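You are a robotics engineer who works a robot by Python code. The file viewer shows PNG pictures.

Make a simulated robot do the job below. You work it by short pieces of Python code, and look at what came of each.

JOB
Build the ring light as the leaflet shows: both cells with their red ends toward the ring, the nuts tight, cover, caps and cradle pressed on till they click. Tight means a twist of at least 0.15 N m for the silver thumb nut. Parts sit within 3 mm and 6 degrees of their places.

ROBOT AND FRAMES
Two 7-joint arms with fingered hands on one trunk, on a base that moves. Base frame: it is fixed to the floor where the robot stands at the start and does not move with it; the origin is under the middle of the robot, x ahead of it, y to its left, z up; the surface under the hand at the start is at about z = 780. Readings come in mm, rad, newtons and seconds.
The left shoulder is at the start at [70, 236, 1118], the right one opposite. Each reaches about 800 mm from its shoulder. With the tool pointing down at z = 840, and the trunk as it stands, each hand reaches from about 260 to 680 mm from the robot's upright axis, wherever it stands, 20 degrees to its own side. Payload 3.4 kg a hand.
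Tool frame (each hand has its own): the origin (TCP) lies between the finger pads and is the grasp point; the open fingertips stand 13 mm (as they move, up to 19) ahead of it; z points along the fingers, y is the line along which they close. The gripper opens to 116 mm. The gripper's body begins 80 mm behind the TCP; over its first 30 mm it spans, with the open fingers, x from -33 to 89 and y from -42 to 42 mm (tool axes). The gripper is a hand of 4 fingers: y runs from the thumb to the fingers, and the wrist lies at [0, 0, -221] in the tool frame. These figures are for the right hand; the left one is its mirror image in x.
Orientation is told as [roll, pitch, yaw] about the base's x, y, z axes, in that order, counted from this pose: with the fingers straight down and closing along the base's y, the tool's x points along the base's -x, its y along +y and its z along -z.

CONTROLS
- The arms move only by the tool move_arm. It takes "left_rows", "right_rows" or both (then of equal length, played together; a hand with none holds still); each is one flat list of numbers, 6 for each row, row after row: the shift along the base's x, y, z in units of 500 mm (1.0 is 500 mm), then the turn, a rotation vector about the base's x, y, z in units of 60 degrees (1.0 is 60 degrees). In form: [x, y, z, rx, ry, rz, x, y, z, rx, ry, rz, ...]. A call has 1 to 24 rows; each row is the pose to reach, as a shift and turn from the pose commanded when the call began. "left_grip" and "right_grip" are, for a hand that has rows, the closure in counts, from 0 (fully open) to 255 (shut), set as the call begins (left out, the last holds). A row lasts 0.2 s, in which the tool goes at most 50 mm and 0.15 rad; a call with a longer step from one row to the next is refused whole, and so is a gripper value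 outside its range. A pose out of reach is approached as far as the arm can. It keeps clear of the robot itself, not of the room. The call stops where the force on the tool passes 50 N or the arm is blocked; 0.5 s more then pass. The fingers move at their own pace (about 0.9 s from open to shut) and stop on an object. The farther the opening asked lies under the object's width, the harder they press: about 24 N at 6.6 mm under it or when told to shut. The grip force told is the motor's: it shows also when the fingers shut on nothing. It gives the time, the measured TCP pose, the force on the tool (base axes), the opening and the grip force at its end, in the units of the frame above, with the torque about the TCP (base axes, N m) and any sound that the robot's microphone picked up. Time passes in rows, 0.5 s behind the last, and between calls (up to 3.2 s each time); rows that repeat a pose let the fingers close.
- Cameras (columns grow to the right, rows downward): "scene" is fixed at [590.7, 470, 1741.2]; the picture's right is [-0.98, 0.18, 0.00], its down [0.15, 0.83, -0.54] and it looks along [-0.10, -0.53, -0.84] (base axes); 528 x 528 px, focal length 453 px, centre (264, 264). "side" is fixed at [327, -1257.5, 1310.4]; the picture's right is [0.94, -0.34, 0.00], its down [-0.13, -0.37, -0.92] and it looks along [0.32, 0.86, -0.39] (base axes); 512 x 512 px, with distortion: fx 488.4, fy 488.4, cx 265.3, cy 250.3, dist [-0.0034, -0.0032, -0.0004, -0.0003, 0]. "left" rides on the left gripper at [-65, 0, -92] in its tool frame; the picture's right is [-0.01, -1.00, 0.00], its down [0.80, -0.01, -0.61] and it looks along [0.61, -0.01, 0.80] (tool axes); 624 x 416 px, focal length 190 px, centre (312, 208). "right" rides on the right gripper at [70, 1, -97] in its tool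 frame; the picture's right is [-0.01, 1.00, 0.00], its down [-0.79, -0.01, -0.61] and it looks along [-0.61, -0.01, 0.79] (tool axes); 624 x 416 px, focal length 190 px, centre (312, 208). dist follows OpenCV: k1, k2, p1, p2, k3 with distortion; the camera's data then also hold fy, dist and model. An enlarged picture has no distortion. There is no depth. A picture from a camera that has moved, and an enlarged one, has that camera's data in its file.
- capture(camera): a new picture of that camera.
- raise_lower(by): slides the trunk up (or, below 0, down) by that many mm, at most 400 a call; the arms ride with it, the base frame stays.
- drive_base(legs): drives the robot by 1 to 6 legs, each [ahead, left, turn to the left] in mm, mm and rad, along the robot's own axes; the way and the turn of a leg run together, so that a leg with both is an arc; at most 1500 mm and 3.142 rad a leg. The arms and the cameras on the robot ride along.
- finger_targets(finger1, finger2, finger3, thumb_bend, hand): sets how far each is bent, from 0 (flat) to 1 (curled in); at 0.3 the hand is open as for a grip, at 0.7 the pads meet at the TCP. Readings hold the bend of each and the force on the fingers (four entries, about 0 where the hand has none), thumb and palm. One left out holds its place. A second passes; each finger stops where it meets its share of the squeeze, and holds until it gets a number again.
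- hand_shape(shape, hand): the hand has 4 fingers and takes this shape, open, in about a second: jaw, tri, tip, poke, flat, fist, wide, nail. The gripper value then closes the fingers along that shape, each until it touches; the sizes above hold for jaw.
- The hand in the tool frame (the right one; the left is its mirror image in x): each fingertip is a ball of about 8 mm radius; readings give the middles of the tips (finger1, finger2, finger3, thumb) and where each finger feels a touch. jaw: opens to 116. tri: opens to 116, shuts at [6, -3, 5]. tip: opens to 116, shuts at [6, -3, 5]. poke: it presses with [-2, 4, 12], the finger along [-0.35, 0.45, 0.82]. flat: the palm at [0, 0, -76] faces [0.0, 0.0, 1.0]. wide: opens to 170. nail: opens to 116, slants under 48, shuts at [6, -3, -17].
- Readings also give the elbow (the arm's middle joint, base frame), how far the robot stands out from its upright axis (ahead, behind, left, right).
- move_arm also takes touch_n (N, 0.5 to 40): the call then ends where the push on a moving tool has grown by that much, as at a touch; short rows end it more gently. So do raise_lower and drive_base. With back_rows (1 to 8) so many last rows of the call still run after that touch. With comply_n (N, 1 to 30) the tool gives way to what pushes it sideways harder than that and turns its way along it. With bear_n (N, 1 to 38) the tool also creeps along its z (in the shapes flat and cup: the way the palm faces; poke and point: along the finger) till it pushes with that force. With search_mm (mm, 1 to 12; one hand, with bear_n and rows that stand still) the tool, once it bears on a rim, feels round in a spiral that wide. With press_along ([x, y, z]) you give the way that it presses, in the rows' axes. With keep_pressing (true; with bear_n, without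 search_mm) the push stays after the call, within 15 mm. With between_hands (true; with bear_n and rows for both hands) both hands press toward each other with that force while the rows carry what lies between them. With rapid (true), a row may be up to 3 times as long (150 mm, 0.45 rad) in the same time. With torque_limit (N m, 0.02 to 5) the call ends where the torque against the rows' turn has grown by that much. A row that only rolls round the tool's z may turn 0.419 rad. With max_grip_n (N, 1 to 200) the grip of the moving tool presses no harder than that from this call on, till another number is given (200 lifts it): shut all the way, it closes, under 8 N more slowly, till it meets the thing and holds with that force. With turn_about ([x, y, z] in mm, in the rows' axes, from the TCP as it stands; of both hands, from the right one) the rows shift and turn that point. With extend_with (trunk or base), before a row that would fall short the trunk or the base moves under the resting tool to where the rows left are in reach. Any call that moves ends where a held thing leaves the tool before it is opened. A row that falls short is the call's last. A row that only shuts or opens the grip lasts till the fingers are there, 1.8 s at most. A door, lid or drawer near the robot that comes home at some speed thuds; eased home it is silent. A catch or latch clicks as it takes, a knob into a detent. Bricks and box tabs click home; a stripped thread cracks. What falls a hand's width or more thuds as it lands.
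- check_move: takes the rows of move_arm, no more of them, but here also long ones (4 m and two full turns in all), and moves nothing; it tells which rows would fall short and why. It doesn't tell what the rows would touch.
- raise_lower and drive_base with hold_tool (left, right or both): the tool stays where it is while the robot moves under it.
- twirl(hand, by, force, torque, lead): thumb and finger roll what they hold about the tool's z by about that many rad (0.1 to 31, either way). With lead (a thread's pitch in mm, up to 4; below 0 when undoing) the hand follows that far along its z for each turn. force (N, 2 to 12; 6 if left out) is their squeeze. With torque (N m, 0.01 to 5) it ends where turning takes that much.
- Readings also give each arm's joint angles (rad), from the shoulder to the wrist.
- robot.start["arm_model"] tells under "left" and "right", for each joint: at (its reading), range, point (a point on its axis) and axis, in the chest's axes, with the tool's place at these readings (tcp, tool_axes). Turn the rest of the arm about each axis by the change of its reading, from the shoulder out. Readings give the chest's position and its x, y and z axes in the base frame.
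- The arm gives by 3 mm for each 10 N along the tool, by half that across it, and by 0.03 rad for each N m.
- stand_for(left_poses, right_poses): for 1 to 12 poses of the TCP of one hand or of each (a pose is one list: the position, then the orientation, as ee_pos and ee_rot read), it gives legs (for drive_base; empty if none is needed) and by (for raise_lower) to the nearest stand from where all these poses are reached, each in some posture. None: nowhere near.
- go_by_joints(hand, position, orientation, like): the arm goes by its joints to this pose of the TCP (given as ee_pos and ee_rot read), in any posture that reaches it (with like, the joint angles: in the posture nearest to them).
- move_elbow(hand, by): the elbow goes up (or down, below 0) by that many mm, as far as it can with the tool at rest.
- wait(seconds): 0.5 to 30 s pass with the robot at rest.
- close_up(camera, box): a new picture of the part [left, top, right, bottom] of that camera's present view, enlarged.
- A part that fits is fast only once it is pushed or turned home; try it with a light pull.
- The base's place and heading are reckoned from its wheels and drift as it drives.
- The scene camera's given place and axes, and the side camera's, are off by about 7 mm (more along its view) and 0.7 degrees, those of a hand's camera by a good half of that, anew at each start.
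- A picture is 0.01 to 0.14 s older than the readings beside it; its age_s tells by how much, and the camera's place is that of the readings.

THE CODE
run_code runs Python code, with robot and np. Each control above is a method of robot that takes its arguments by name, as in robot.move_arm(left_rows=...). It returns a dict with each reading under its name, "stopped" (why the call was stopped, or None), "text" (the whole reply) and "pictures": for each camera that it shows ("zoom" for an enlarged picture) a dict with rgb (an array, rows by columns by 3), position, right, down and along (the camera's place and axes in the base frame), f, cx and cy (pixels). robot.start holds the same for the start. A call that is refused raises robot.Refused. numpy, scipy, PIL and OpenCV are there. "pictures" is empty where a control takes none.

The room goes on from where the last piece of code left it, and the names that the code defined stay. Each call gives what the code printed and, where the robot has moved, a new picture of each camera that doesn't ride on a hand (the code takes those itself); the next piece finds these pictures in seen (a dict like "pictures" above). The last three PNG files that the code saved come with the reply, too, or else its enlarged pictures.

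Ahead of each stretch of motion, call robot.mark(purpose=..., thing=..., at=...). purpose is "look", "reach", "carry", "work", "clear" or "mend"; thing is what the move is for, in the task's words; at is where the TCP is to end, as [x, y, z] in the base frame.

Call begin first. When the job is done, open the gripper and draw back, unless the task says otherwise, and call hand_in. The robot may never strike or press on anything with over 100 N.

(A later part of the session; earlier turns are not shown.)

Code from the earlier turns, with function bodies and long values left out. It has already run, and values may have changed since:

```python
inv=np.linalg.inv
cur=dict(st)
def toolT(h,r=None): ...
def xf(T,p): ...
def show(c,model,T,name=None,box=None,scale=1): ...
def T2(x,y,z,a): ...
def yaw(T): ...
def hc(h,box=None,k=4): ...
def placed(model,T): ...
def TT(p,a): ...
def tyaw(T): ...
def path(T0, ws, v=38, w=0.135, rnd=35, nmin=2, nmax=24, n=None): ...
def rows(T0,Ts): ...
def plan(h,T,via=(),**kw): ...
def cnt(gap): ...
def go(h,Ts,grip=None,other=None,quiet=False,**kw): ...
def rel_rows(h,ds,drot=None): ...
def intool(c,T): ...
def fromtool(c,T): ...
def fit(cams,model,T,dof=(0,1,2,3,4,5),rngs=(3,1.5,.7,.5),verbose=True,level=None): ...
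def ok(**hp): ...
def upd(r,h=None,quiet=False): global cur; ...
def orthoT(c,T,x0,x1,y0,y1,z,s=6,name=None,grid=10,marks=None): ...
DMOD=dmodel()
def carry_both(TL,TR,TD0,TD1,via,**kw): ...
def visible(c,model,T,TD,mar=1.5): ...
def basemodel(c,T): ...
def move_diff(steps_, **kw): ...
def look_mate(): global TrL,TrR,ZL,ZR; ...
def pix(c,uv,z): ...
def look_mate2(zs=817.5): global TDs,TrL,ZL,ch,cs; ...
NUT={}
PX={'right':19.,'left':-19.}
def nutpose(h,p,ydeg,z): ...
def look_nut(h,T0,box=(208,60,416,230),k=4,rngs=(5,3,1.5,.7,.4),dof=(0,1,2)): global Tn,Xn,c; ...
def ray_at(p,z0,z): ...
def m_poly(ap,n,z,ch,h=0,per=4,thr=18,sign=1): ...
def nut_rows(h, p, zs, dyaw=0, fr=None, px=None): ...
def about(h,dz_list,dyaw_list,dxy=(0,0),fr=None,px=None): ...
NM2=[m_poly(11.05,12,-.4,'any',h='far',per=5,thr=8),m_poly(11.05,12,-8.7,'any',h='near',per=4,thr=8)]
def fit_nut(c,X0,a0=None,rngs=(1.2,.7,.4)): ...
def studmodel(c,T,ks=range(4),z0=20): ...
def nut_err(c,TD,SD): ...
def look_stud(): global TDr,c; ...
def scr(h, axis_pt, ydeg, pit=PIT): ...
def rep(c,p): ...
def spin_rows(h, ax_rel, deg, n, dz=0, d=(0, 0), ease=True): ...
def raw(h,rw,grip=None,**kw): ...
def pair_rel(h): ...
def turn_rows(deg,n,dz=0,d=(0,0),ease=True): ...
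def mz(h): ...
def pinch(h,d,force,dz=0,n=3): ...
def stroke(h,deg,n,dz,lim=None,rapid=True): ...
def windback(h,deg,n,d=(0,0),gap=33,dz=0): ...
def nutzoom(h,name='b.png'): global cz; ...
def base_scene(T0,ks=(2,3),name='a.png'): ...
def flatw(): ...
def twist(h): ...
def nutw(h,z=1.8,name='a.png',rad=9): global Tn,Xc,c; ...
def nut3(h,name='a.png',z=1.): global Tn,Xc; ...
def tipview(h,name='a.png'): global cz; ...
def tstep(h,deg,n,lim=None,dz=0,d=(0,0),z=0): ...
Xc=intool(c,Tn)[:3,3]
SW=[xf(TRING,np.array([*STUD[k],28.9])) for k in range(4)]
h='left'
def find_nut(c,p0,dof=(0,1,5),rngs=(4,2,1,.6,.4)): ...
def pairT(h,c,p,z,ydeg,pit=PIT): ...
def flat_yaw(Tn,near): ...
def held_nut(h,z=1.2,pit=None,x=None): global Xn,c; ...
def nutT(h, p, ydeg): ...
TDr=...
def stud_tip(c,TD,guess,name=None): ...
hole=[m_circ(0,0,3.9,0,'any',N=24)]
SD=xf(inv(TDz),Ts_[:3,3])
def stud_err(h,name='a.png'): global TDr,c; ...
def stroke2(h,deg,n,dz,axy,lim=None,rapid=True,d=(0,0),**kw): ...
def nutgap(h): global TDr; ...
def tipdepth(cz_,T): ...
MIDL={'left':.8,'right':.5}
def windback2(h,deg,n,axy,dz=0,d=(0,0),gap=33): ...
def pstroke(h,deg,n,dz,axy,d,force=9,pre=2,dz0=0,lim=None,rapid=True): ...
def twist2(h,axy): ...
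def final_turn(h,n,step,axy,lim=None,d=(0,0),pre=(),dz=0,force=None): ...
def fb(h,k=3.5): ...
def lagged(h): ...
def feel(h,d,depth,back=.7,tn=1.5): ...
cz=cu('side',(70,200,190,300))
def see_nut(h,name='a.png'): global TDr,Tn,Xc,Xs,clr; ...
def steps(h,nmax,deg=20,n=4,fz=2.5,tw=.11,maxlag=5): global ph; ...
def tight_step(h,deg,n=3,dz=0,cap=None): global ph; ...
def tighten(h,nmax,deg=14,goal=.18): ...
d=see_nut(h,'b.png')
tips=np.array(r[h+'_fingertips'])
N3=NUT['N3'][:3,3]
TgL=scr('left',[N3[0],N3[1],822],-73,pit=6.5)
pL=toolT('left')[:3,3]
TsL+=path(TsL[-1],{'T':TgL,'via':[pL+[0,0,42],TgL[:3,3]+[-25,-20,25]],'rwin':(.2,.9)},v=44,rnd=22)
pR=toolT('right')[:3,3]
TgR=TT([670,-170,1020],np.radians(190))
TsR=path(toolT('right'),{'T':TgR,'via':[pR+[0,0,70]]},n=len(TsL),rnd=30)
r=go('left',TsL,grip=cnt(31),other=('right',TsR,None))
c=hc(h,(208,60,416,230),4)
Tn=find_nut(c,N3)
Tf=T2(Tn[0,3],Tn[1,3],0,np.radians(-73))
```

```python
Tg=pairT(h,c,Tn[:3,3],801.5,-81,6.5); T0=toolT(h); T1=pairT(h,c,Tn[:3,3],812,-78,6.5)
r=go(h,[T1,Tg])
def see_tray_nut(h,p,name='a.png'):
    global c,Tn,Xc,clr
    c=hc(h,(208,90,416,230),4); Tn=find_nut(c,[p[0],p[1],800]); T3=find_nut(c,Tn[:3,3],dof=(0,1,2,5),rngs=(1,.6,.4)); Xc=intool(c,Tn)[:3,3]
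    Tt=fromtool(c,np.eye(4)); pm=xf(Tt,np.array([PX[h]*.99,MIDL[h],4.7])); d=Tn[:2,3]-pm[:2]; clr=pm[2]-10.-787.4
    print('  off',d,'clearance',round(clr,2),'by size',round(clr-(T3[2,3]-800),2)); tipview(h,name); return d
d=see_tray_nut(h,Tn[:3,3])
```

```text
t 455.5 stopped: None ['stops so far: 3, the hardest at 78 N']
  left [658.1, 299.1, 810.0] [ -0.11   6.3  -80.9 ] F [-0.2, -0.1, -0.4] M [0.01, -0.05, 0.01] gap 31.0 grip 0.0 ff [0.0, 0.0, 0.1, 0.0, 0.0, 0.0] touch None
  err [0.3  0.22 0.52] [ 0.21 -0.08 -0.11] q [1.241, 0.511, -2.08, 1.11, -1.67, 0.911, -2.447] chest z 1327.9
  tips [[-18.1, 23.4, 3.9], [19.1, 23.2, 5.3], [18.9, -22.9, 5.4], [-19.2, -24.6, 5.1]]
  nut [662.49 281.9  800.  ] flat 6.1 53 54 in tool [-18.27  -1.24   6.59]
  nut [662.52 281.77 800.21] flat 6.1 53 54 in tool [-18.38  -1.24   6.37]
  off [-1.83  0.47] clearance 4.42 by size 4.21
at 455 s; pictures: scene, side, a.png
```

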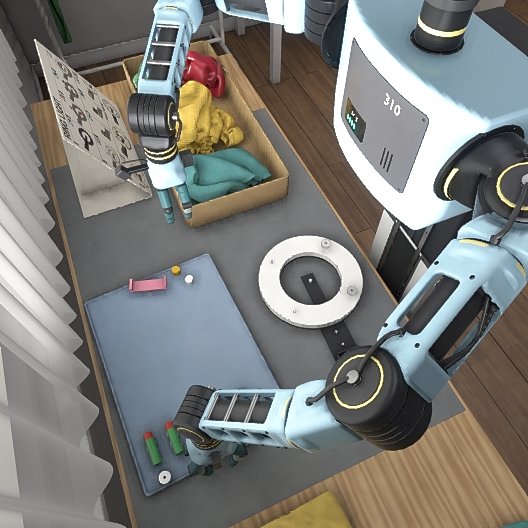

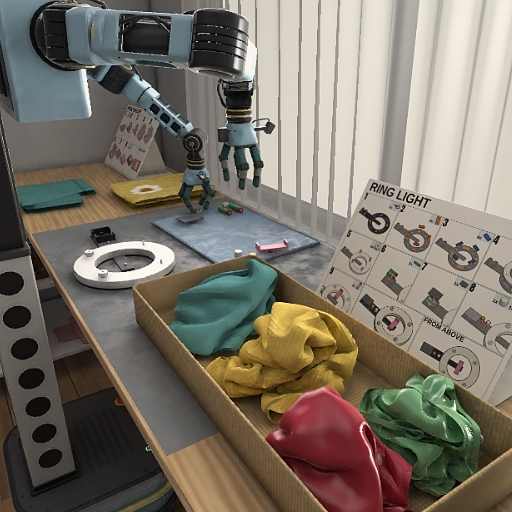

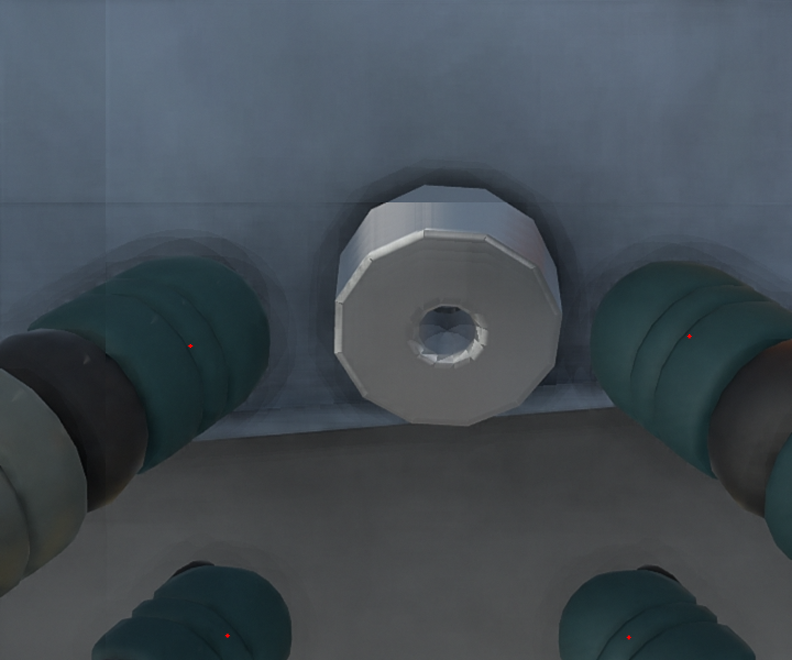

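```python
r=raw(h,[d[0]*.9/500,d[1]*.9/500,-4.3/500,0,0,0]); d=see_tray_nut(h,Tn[:3,3],None)
if np.hypot(*d)<1.5 and r['left_contact_force'][2]<1.5 and Xc[2]<3.4:
    dz=-max(0,min(1.,Xc[2]-1.7))
    r=raw(h,[d[0]*.6/500,d[1]*.6/500,0,0,0,0]+[d[0]*.6/500,d[1]*.6/500,dz/500,0,0,0]*3,grip=255,max_grip_n=8); tipview(h,'a.png')
    if min(r['left_finger forces'][0],r['left_finger forces'][4])>2:
        robot.mark(purpose='carry',thing='silver thumb nut',at=[float(SW[3][0]),float(SW[3][1]),822.])
        r=raw(h,[0,0,5/500,0,0,0, 0,0,14/500,0,0,0, 0,0,26/500,0,0,0],max_grip_n=10); Tn=held_nut(h); Tn3=find_nut(c,Tn[:3,3],dof=(0,1,2,5),rngs=(1,.6,.4))
```

```text
t 456.0 stopped: None ['stops so far: 3, the hardest at 78 N']
  left [658.1, 299.5, 807.5] [  0.    6.3 -80.9] F [-0.3, 0.3, 0.0] M [0.02, 0.0, -0.01] gap 31.0 grip 0.0 ff [0.1, 0.0, 0.1, 0.0, 0.0, 0.1] touch None
  q [1.232, 0.51, -2.08, 1.105, -1.672, 0.902, -2.447] tips [[-18.1, 23.4, 3.9], [19.1, 23.2, 5.3], [18.9, -22.9, 5.4], [-19.2, -24.6, 5.1]]
  nut [661.46 282.76 800.  ] flat 5.9 31 54 in tool [-17.86   0.38   4.34]
  nut [661.66 281.6  801.49] flat 6.0 53 54 in tool [-18.87   0.39   2.72]
  off [-0.26  0.87] clearance 2.13 by size 0.64
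at 456 s; pictures: scene, side, 2821_zoom.png, 2822_zoom.png, 2823_zoom.png
```

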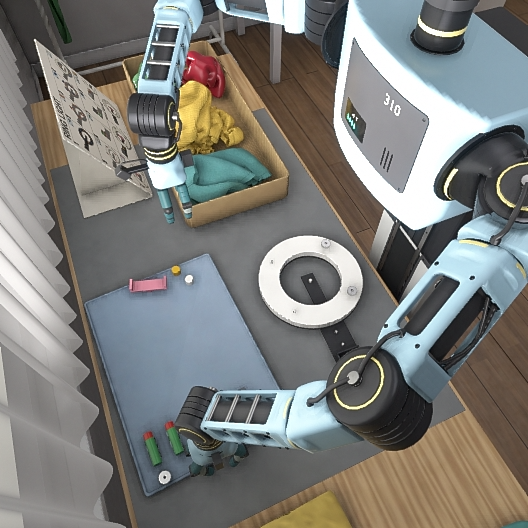

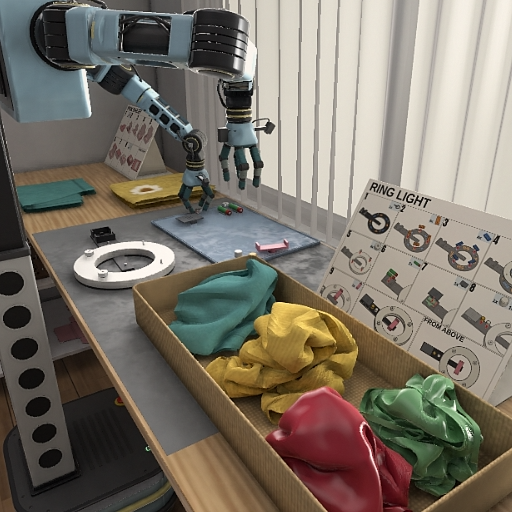

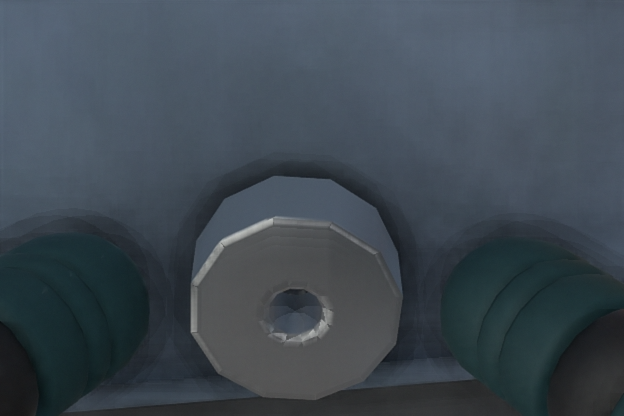

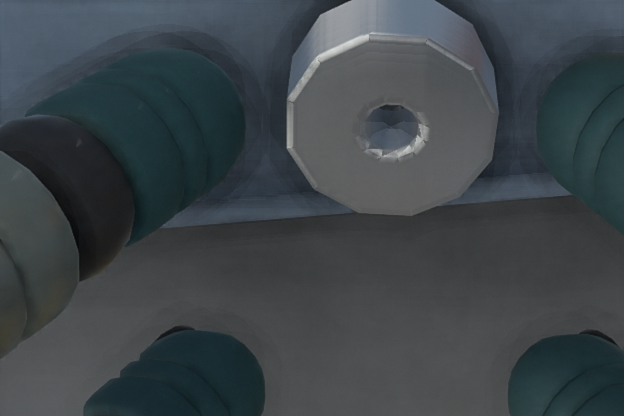

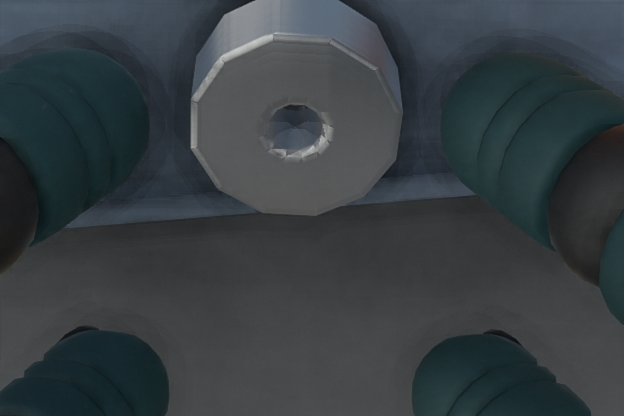

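```python
r=raw(h,[0,0,-.6/500,0,0,0]+[0,0,-1./500,0,0,0]*3,grip=255,max_grip_n=8); tipview(h,'a.png')
if min(r['left_finger forces'][0],r['left_finger forces'][4])>2:
    robot.mark(purpose='carry',thing='silver thumb nut',at=[float(SW[3][0]),float(SW[3][1]),822.])
    r=raw(h,[0,0,5/500,0,0,0, 0,0,14/500,0,0,0, 0,0,26/500,0,0,0],max_grip_n=10); Tn=held_nut(h); Tn3=find_nut(c,Tn[:3,3],dof=(0,1,2,5),rngs=(1,.6,.4))
```

```text
t 457.9 stopped: None ['stops so far: 3, the hardest at 78 N']
  left [657.2, 299.0, 805.3] [  0.    6.3 -80.9] F [-1.7, 0.2, -0.2] M [-0.02, -0.03, 0.02] gap 11.6 grip 8.5 ff [6.9, 0.1, 0.0, 0.0, 7.0, 0.0] touch [[-19.6, 12.5, 4.1], None, None, [-18.8, -10.3, 3.6]]
  q [1.229, 0.508, -2.08, 1.101, -1.672, 0.901, -2.45] tips [[-18.8, 19.1, 4.4], [18.8, 6.4, 4.1], [19.9, -5.0, 4.5], [-18.8, -15.1, 4.5]]
t 459.0 stopped: None ['stops so far: 3, the hardest at 78 N']
  left [658.2, 299.0, 829.9] [  0.23   6.42 -80.9 ] F [0.1, -0.7, -0.2] M [-0.01, 0.01, -0.04] gap 11.7 grip 10.2 ff [9.3, 0.0, 0.0, 0.0, 9.4, 0.1] touch [[-18.3, 13.4, 3.7], None, None, [-18.9, -8.8, 4.0]]
  q [1.293, 0.559, -2.082, 1.204, -1.688, 0.941, -2.412] tips [[-18.8, 19.1, 4.4], [18.8, 6.4, 4.1], [19.9, -5.0, 4.5], [-18.8, -15.1, 4.5]]
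  nut [663.93 280.8  826.32] flat 9.4 31 45 in tool [-18.94   2.27   1.13]
  nut [663.95 281.31 825.36] flat 8.7 28 48 in tool [-18.55   2.36   2.13]
at 459 s; pictures: scene, side, a.png, b.png
```

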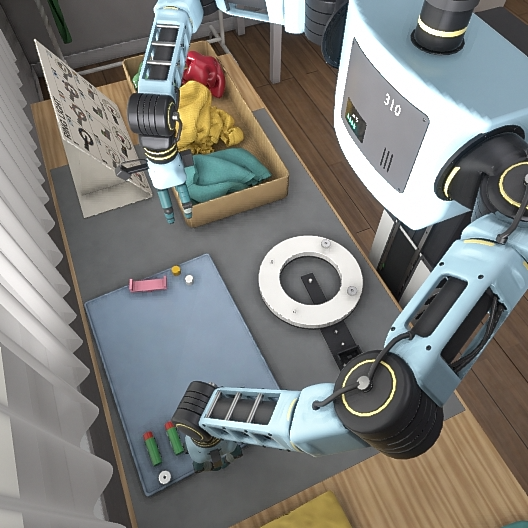

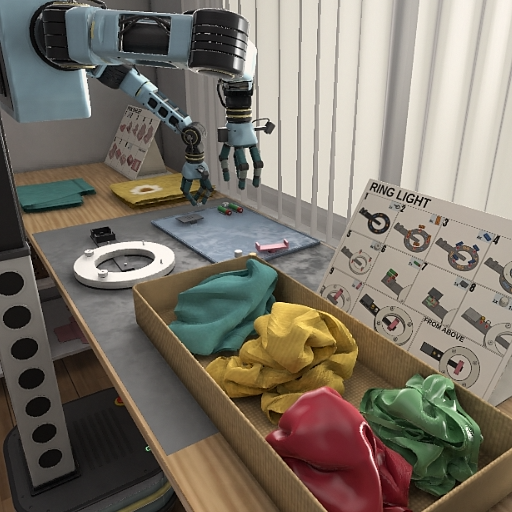

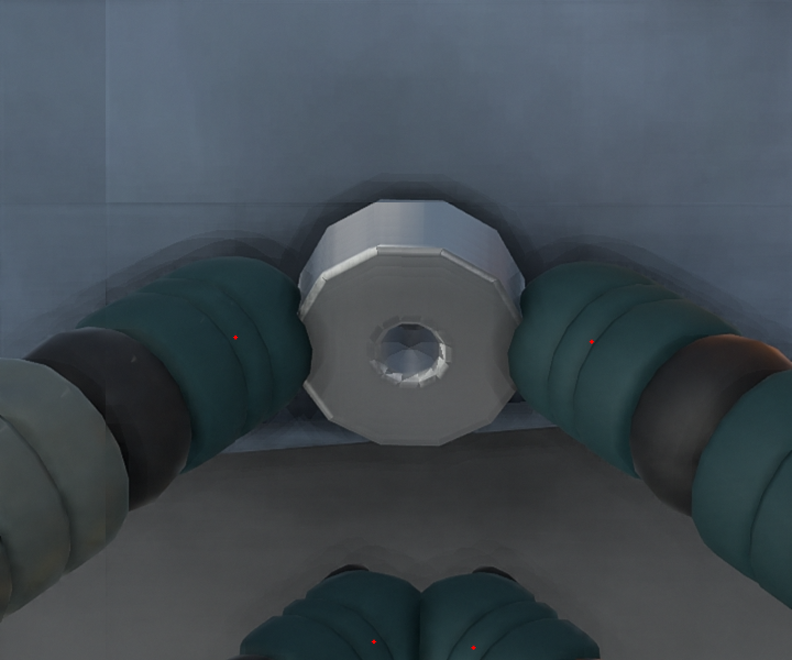

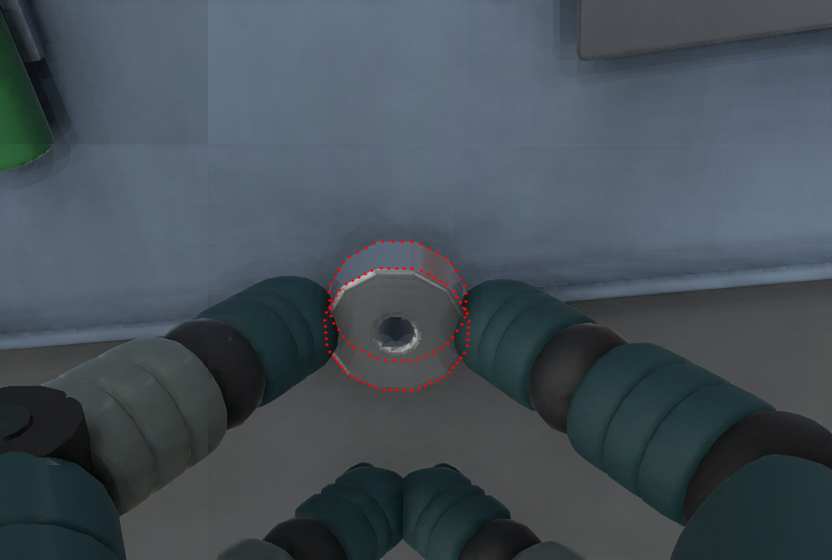

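```python
Xn=intool(c,Tn); Xn[:3,3]=[-18.75,2.3,1.6]
g=SW[3]+[1.2,-.3,0]; Tg=nutT(h,g+[0,0,26+12.6],150); p0=toolT(h)[:3,3]
Ts=plan(h,Tg,via=[p0+[-22,-25,26]],v=22,w=.22,dyaw=np.radians(150+80.9)); print(len(Ts),Tg[:3,3])
def rows_unwrapped(T0,Ts):
    rw=np.array(rows(T0,Ts)).reshape(-1,6); prev=np.zeros(3)
    for i in range(len(rw)):
        v=rw[i,3:]; n_=np.linalg.norm(v)
        if n_>1e-6:
            cands=[v,v*(1-6/n_),v*(1+6/n_)]; v=min(cands,key=lambda x:np.linalg.norm(x-prev))
        rw[i,3:]=v; prev=v
    return [float(x) for x in rw.ravel()]
rw=rows_unwrapped(toolT(h),Ts); print(robot.check_move(left_rows=rw)['text'][:200])
r=raw(h,rw,rapid=True)
def aim_stud(h,g):
    global c,TDr,cz,SD,Xn,Tn
    c=hc(h,(104,0,520,270),3); TDr,_=fit(c,DMOD[:2],TDr,dof=(0,1,2,3,4),rngs=(5,3,2,1,.5),level=.2); show(c,DMOD[:2],TDr,'b.png')
    cz=hc(h,(258,128,360,196),6); TDz=fromtool(cz,intool(c,TDr)); Ts_,m=stud_tip(cz,TDz,g)
    Tn=find_nut(cz,fromtool(cz,Xn)[:3,3],rngs=(1,.6,.4,.3)); T3=find_nut(cz,Tn[:3,3],dof=(0,1,2,5),rngs=(.6,.4,.3))
    show(cz,placed(m,Ts_)+placed(NM2+hole,T3),np.eye(4),'a.png',scale=1.6); SD=xf(inv(TDz),Ts_[:3,3]); print(SD,Ts_[:3,3]-Tn[:3,3],Ts_[:3,3]-T3[:3,3]); return Tn,T3
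Tn,Tn3=aim_stud(h,g)
```

```text
21 [463.56  15.68 856.07]
every row is in reach
left fingertips at the last pose, as now bent (base frame): [[438.0, 9.0, 851.0], [477.0, 1.0, 855.0], [483.0, 11.0, 855.0], [455.0, 38.0, 851.0]]
t 463.7 stopped: None ['stops so far: 3, the hardest at 78 N']
  left [464.3, 16.1, 857.6] [  0.11   6.36 149.71] F [-0.3, 1.1, -0.4] M [0.02, -0.01, 0.04] gap 11.8 grip 10.4 ff [9.8, 0.1, 0.0, 0.1, 9.7, 0.1] touch [[-18.4, 12.8, 4.2], None, None, [-18.9, -9.8, 3.5]]
  q [0.803, 0.456, -1.775, 2.009, -2.531, 1.365, 2.541] tips [[-19.1, 17.2, 3.8], [18.8, 6.4, 4.1], [19.9, -5.0, 4.5], [-18.8, -15.1, 4.5]]
  fit [386.42 -62.27 802.72] [-0.04 -0.01 -0.  ] n 129 inl 118 med 0.12
  stud [444.56  21.98 814.03] 28
  nut [446.13  20.76 853.18] flat 1.0 32 44 in tool [-18.82   2.29   1.59]
  nut [445.96  20.9  853.59] flat 0.8 36 44 in tool [-18.99   2.26   1.16]
[58.14 84.24 11.35] [ -1.57   1.22 -39.16] [ -1.4    1.08 -39.56]
at 464 s; pictures: scene, side, b.png, a.png
```

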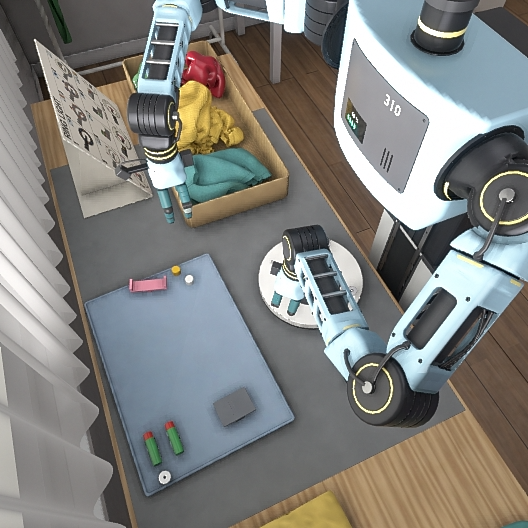

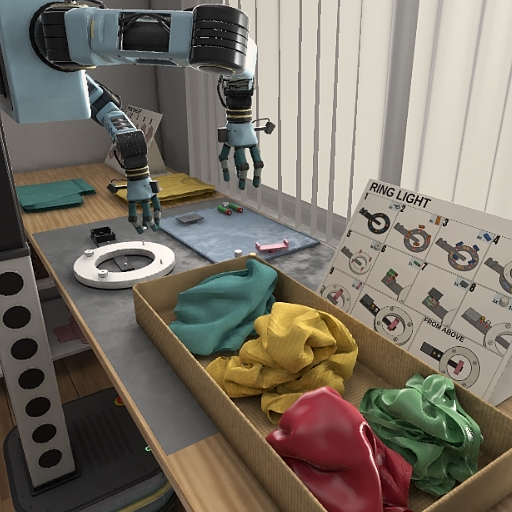

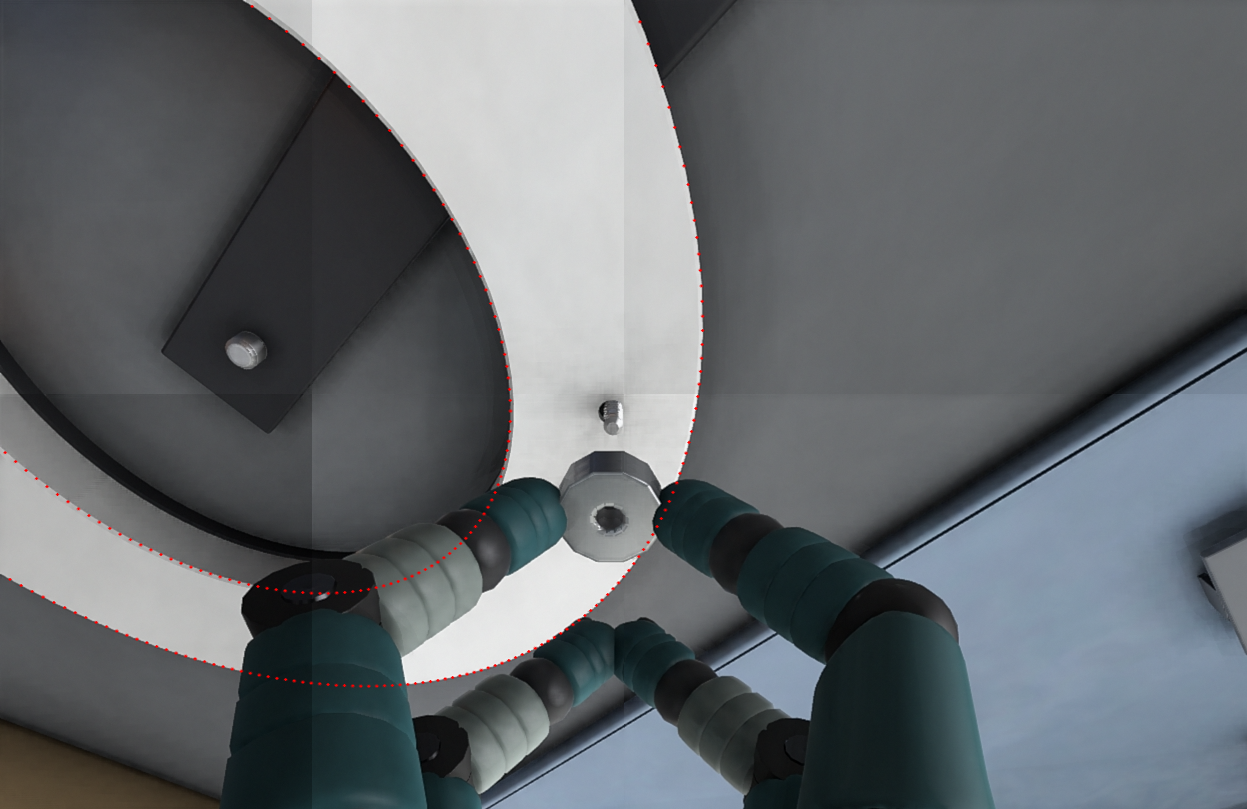

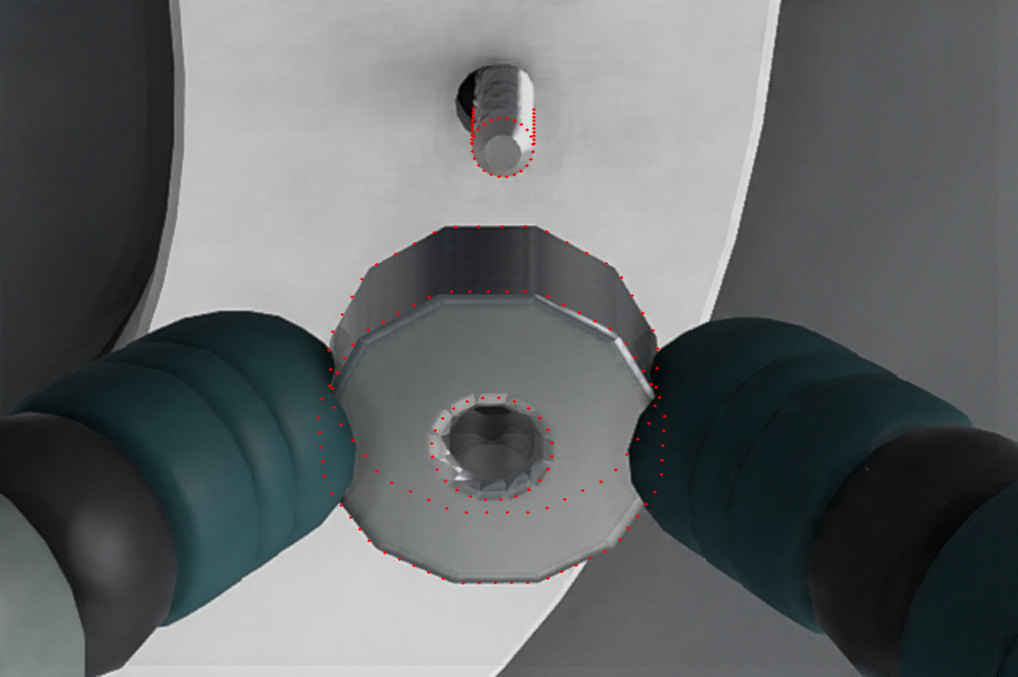

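```python
Xn=intool(cz,Tn3); Xn[0,3]+=.3
e=stud_err(h,None)
r=go(h,rel_rows(h,[[e[0],e[1],-12],[e[0],e[1],e[2]+1.5]])); e=stud_err(h,None)
r=go(h,rel_rows(h,[[e[0],e[1],-.5],[e[0],e[1],e[2]+.5]]),quiet=True) if np.hypot(e[0],e[1])>.5 else r
e=stud_err(h)
```

```text
fit [386.43 -62.27 802.71] [-0.04 -0.01 -0.  ] n 129 inl 117 med 0.13
  stud tip - nut bottom [ -1.65   1.23 -27.  ]
t 464.6 stopped: None ['stops so far: 3, the hardest at 78 N']
  left [462.3, 16.6, 829.6] [  0.17   6.36 149.71] F [0.0, 0.7, 0.0] M [-0.03, 0.03, 0.01] gap 11.8 grip 10.1 ff [10.1, 0.1, 0.0, 0.1, 9.6, 0.1] touch [[-18.1, 13.4, 4.8], None, None, [-18.8, -10.2, 4.0]]
  err [0.35 0.73 2.5 ] [ 0.05 -0.03  0.01] q [0.784, 0.442, -1.817, 1.929, -2.56, 1.292, 2.539] chest z 1324.9
  tips [[-19.1, 17.2, 3.8], [18.8, 6.4, 4.1], [19.9, -5.0, 4.5], [-18.8, -15.1, 4.5]]
  fit [387.43 -61.95 801.24] [-0.05 -0.07 -0.  ] n 87 inl 87 med 0.1
  stud tip - nut bottom [-0.55 -0.48  0.52]
  fit [386.85 -62.83 802.94] [ 0.1  -0.05 -0.  ] n 89 inl 88 med 0.12
  stud tip - nut bottom [-0.31 -0.35 -2.14]
at 465 s; pictures: scene, side, a.png
```

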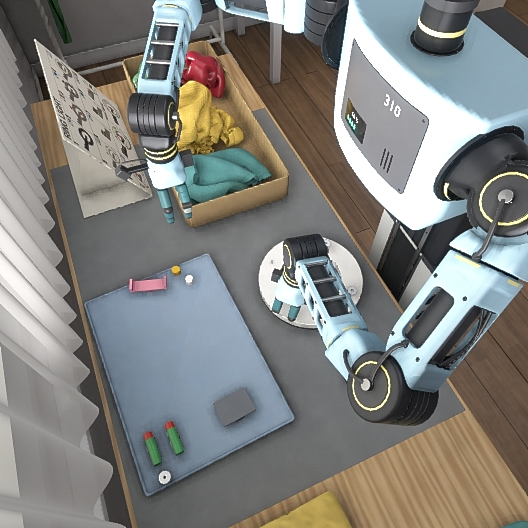

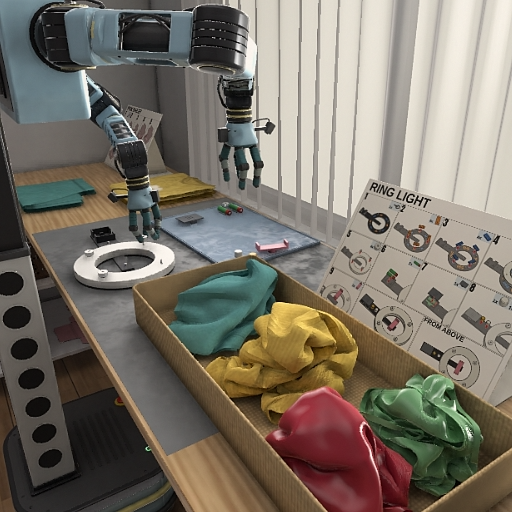

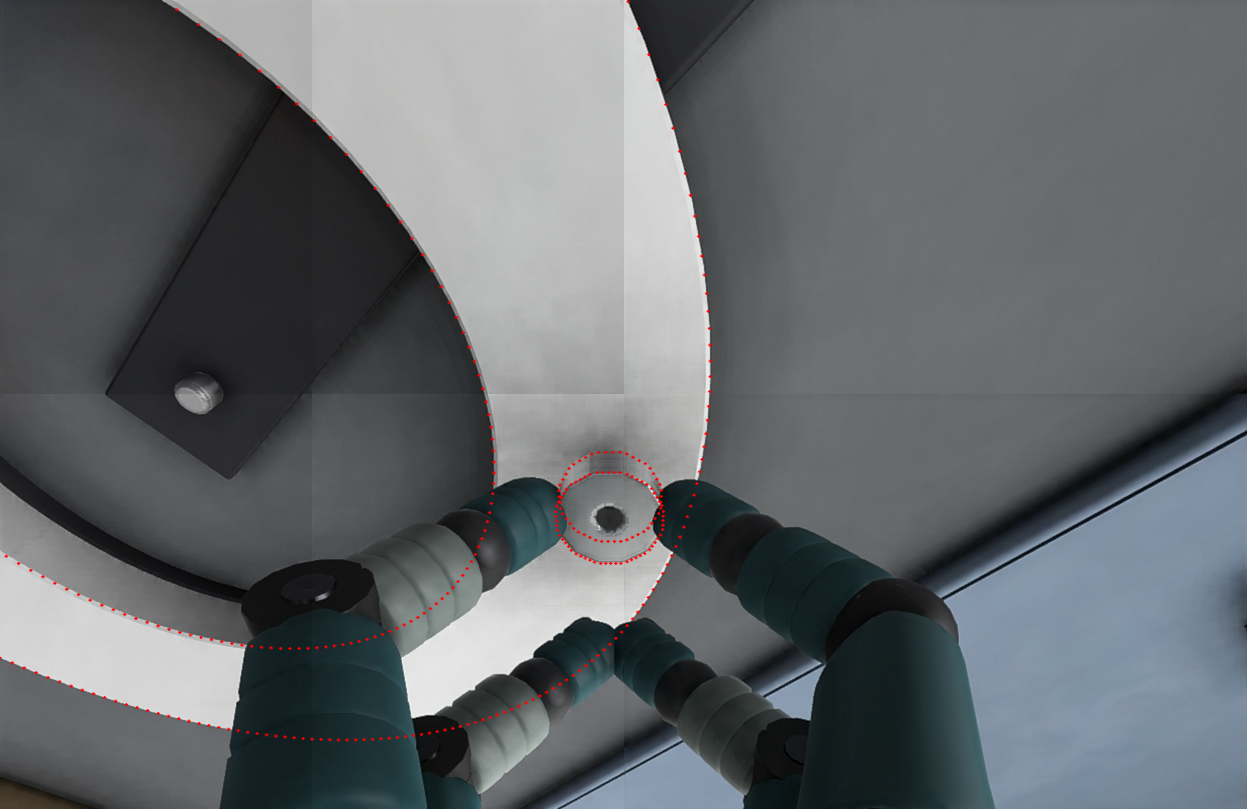

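```python
r=go(h,rel_rows(h,[[e[0],e[1],z] for z in (-1.5,-3,-4.5,-6.5,-8.5,-10,-11,-12)]),touch_n=3.5); e=stud_err(h,None); tipview(h,'a.png');
```

```text
t 467.2 stopped: None ['stops so far: 3, the hardest at 78 N']
  left [463.1, 16.0, 823.4] [  0.17   6.36 149.6 ] F [-1.5, 0.4, 3.0] M [0.01, 0.05, -0.02] gap 12.1 grip 10.1 ff [10.5, 0.1, 0.1, 0.0, 10.7, 0.0] touch [[-18.2, 12.8, 3.5], None, None, [-18.9, -10.1, 4.1]]
  err [-0.21  0.15 -2.1 ] [0. 0. 0.] q [0.771, 0.435, -1.82, 1.906, -2.571, 1.278, 2.534] chest z 1324.9
  tips [[-19.1, 17.2, 3.8], [18.8, 6.4, 4.1], [19.9, -5.0, 4.5], [-18.8, -15.1, 4.5]]
  fit [386.31 -62.34 802.03] [-0.04  0.05 -0.  ] n 85 inl 82 med 0.09
  stud tip - nut bottom [ 0.46 -0.07  7.6 ]
at 467 s; pictures: scene, side, a.png
```

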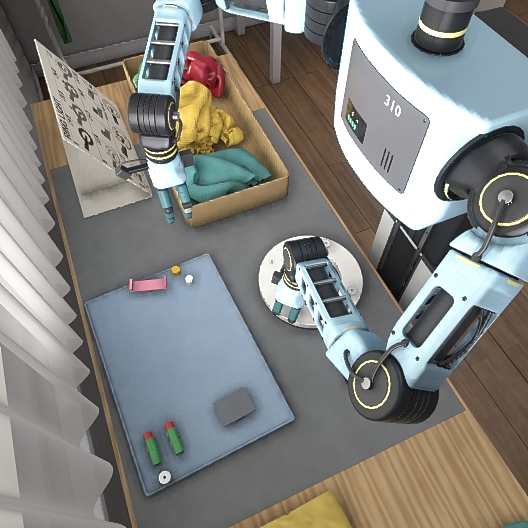

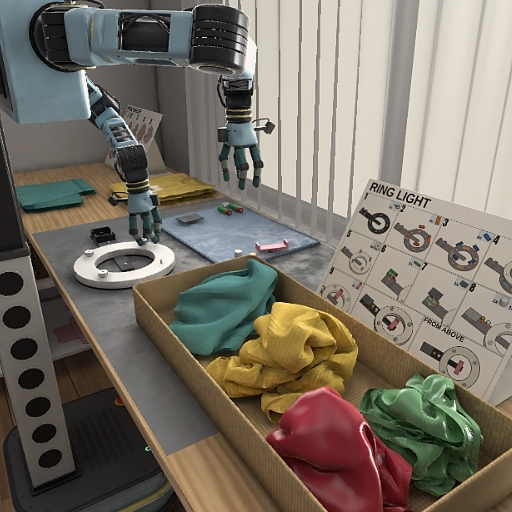

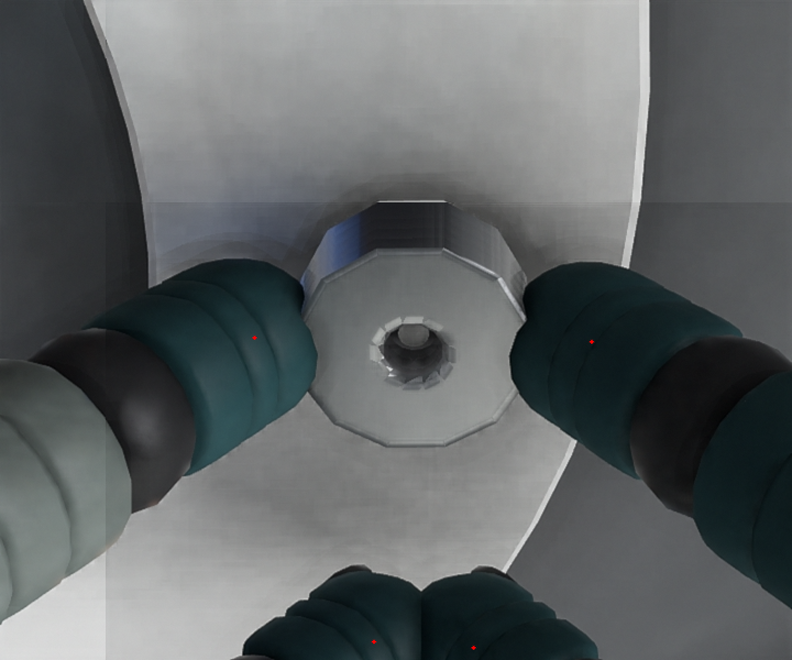

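```python
robot.mark(purpose='work',thing='silver thumb nut',at=[float(g[0]),float(g[1]),820.])
print(robot.check_move(left_rows=turn_rows(-320,22,-.8))['text'][:120])
NZ=3.6
r=stroke2(h,-320,22,-.8,(-18.8,1.5)); d=see_nut(h,'a.png')
if abs(Xc[0]+19)<3 and cur['left_finger forces'][0]>2:
    dzw=float(np.clip(cur['left_contact_force'][2]*.3+1.6-clr,-1,2.5)); print('dz',dzw)
    r=windback2(h,335,16,(-18.9,1.2),dz=dzw,gap=32); d=see_nut(h,'b.png')
```

```text
every row is in reach
left fingertips at the last pose, as now bent (base frame): [[446.0, -5.0, 813.0], [481.0, 14.0, 8
t 472.2 stopped: None ['stops so far: 3, the hardest at 78 N']
  left [462.3, 28.0, 821.3] [   0.      6.13 -170.11] F [1.3, 1.9, 1.4] M [0.02, 0.04, 0.02] gap 12.9 grip 10.1 ff [9.4, 0.1, 0.0, 0.1, 10.9, 0.0] touch [[-19.0, 12.1, 2.4], None, None, [-19.7, -11.8, 4.3]]
  q [1.344, 0.068, -2.4, 1.899, -2.292, 0.965, -2.532] tips [[-19.5, 17.1, 3.3], [18.8, 6.4, 4.1], [19.9, -5.0, 4.5], [-18.7, -16.0, 4.5]]
  twist 0.048 turned (mod 360) 319.7 Ftool [ 1.75 -1.65 -1.22]
  nut [446.48  21.68 816.94] flat 14.0 41 46 in tool [-18.24   1.29   0.79]
  nut - stud [-0.41  0.07] | off (base) [ 0.28 -0.75] off (tool) [0.15 0.78] | nail clearance 0.8 flat vs pinch 4.2 ring [388.74 -62.64]
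dz 1.2201364541629975
t 476.3 stopped: None ['stops so far: 3, the hardest at 78 N']
  left [462.5, 19.3, 822.1] [ -0.06   6.42 164.95] F [0.6, -0.5, 0.6] M [0.0, -0.01, -0.03] gap 31.2 grip 0.1 ff [0.0, 0.0, 0.1, 0.0, 0.0, 0.0] touch None
  q [0.305, 0.436, -1.365, 1.897, -2.843, 1.461, 2.461] tips [[-19.7, 24.1, 4.6], [18.4, 23.8, 5.0], [18.4, -23.7, 4.3], [-19.5, -23.7, 4.5]]
  nut [444.82  21.83 816.26] flat 14.2 48 55 in tool [-18.23   0.78   0.66]
  nut - stud [-0.37  0.1 ] | off (base) [ 0.04 -0.3 ] off (tool) [0.12 0.28] | nail clearance 0.67 flat vs pinch -0.6 ring [387.05 -62.54]
at 476 s; pictures: scene, side, a.png, b.png
```

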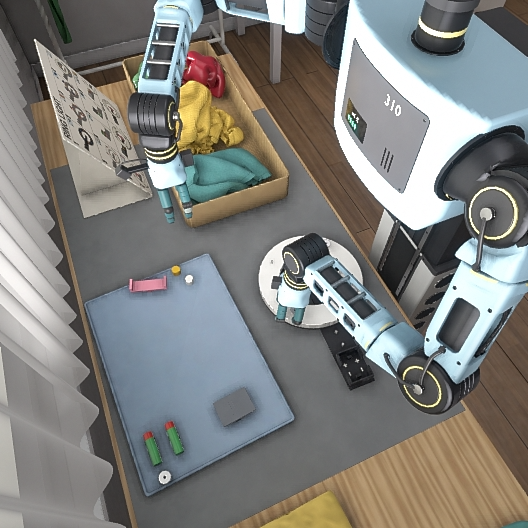

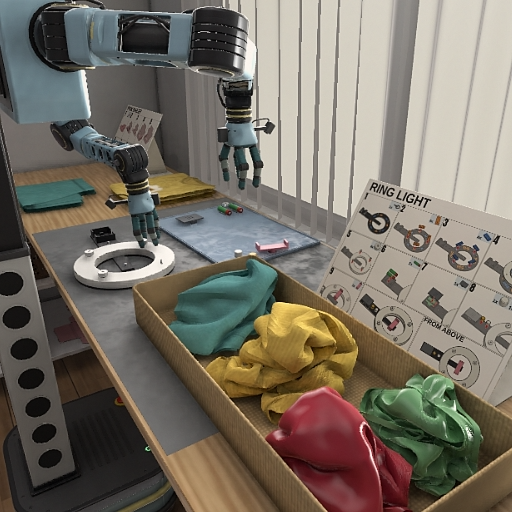

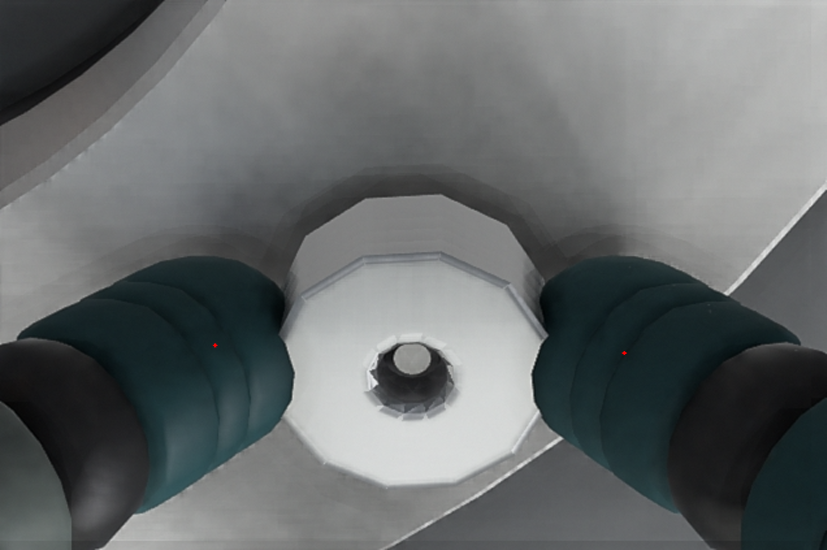

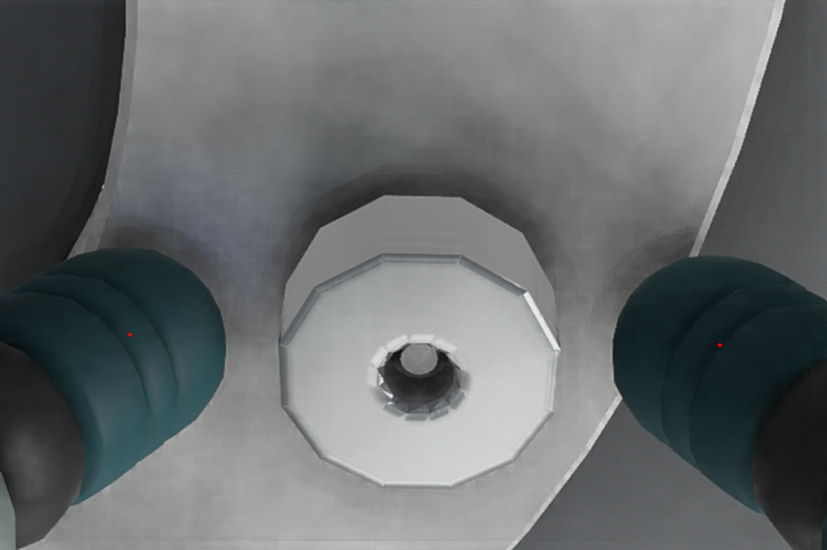

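```python
def cycle(h,deg,nz,back,want=1.6,names=('a.png','b.png')):
    global d,NZ
    r=pstroke(h,-deg,22,-.75,(-18.9,1.),d*.6,force=7.5,pre=2,dz0=float(np.clip(1.4-clr,-1,1))); NZ=nz; d=see_nut(h,names[0])
    tips=np.array(r[h+'_fingertips'])
    if abs(Xc[0]+19)<3 and r[h+'_finger forces'][0]>2 and r[h+'_contact_force'][2]<7 and not r['stopped']:
        dzw=float(np.clip(r[h+'_contact_force'][2]*.3+want+.5-clr,-1,2.5))
        r=windback2(h,back,16,(-18.9,1.),dz=dzw,gap=32); d=see_nut(h,names[1]); return True
    return False
okk=cycle(h,335,2.9,335)
if okk and np.hypot(*d)<2.5: okk=cycle(h,335,2.15,335,want=1.2,names=('a.png','c.png'))
```

```text
t 482.0 stopped: None ['stops so far: 3, the hardest at 78 N']
  left [462.2, 27.9, 820.5] [  -0.11    6.36 -170.28] F [1.8, 1.6, -0.1] M [0.02, -0.05, 0.02] gap 12.1 grip 7.1 ff [7.3, 0.1, 0.1, 0.0, 7.8, 0.0] touch [[-18.9, 12.0, 4.7], None, None, [-17.9, -10.9, 3.9]]
  q [1.306, 0.099, -2.368, 1.89, -2.311, 0.997, -2.573] tips [[-18.9, 16.8, 4.9], [19.7, 6.1, 4.5], [18.2, -5.8, 4.7], [-19.3, -15.4, 3.7]]
  twist 0.041 turned (mod 360) 335.2 Ftool [ 2.02 -1.27  0.33]
  nut [446.28  22.82 817.42] flat 2.3 43 47 in tool [-18.73   1.07   1.36]
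  nut - stud [-0.47  0.07] | off (base) [-0.19 -0.62] off (tool) [-0.29  0.58] | nail clearance 0.72 flat vs pinch -7.2 ring [388.61 -61.5 ]
t 486.2 stopped: None ['stops so far: 3, the hardest at 78 N']
  left [463.7, 20.9, 822.8] [ -0.06   6.47 165.01] F [0.4, 0.0, -0.4] M [-0.03, 0.01, 0.0] gap 32.7 grip 0.1 ff [0.0, 0.1, 0.0, 0.0, 0.1, 0.1] touch None
  q [0.326, 0.438, -1.382, 1.901, -2.831, 1.463, 2.475] tips [[-18.7, 23.6, 5.1], [18.4, 24.1, 3.6], [18.6, -23.9, 4.7], [-18.6, -25.0, 4.1]]
  nut [445.69  22.22 816.53] flat 2.3 44 54 in tool [-19.38   1.3    2.47]
  nut - stud [-0.4   0.16] | off (base) [-0.99 -0.56] off (tool) [-0.81  0.8 ] | nail clearance 1.9 flat vs pinch -12.5 ring [387.95 -62.2 ]
t 491.9 stopped: None ['stops so far: 3, the hardest at 78 N']
  left [464.4, 28.0, 821.3] [  -0.17    6.53 -170.11] F [1.7, -2.9, -0.2] M [0.0, -0.04, 0.07] gap 14.0 grip 7.2 ff [8.7, 0.0, 0.0, 0.1, 5.7, 0.1] touch [[-19.1, 12.3, 5.3], None, None, [-19.7, -10.7, 4.6]]
  q [1.332, 0.08, -2.389, 1.899, -2.307, 0.981, -2.543] tips [[-19.3, 16.5, 4.5], [19.0, 8.8, 1.7], [19.2, -4.1, 2.8], [-18.4, -17.2, 3.7]]
  twist 0.011 turned (mod 360) 335.1 Ftool [1.15 3.15 0.32]
  nut [446.08  22.24 815.2 ] flat 27.7 43 48 in tool [-19.35   1.02   1.78]
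  nut - stud [-0.34  0.04] | off (base) [-0.78 -0.66] off (tool) [-0.87  0.52] | nail clearance 0.46 flat vs pinch -12.0 ring [388.28 -62.06]
t 495.9 stopped: None ['stops so far: 3, the hardest at 78 N']
  left [463.2, 19.7, 821.0] [ -0.11   6.47 165.01] F [0.5, -0.3, 0.4] M [0.0, -0.04, -0.01] gap 32.6 grip 0.0 ff [0.0, 0.0, 0.2, 0.0, 0.0, 0.0] touch None
  q [0.342, 0.443, -1.401, 1.906, -2.824, 1.461, 2.492] tips [[-19.5, 23.9, 5.1], [18.9, 24.5, 5.7], [20.0, -24.6, 5.3], [-18.7, -23.1, 4.6]]
  nut [444.93  21.85 816.78] flat 27.6 43 53 in tool [-18.4    0.87   3.71]
  nut - stud [-0.43  0.18] | off (base) [ 0.19 -0.43] off (tool) [0.29 0.37] | nail clearance 2.27 flat vs pinch 12.6 ring [387.22 -62.59]
at 496 s; pictures: scene, side, b.png, a.png, c.png
```

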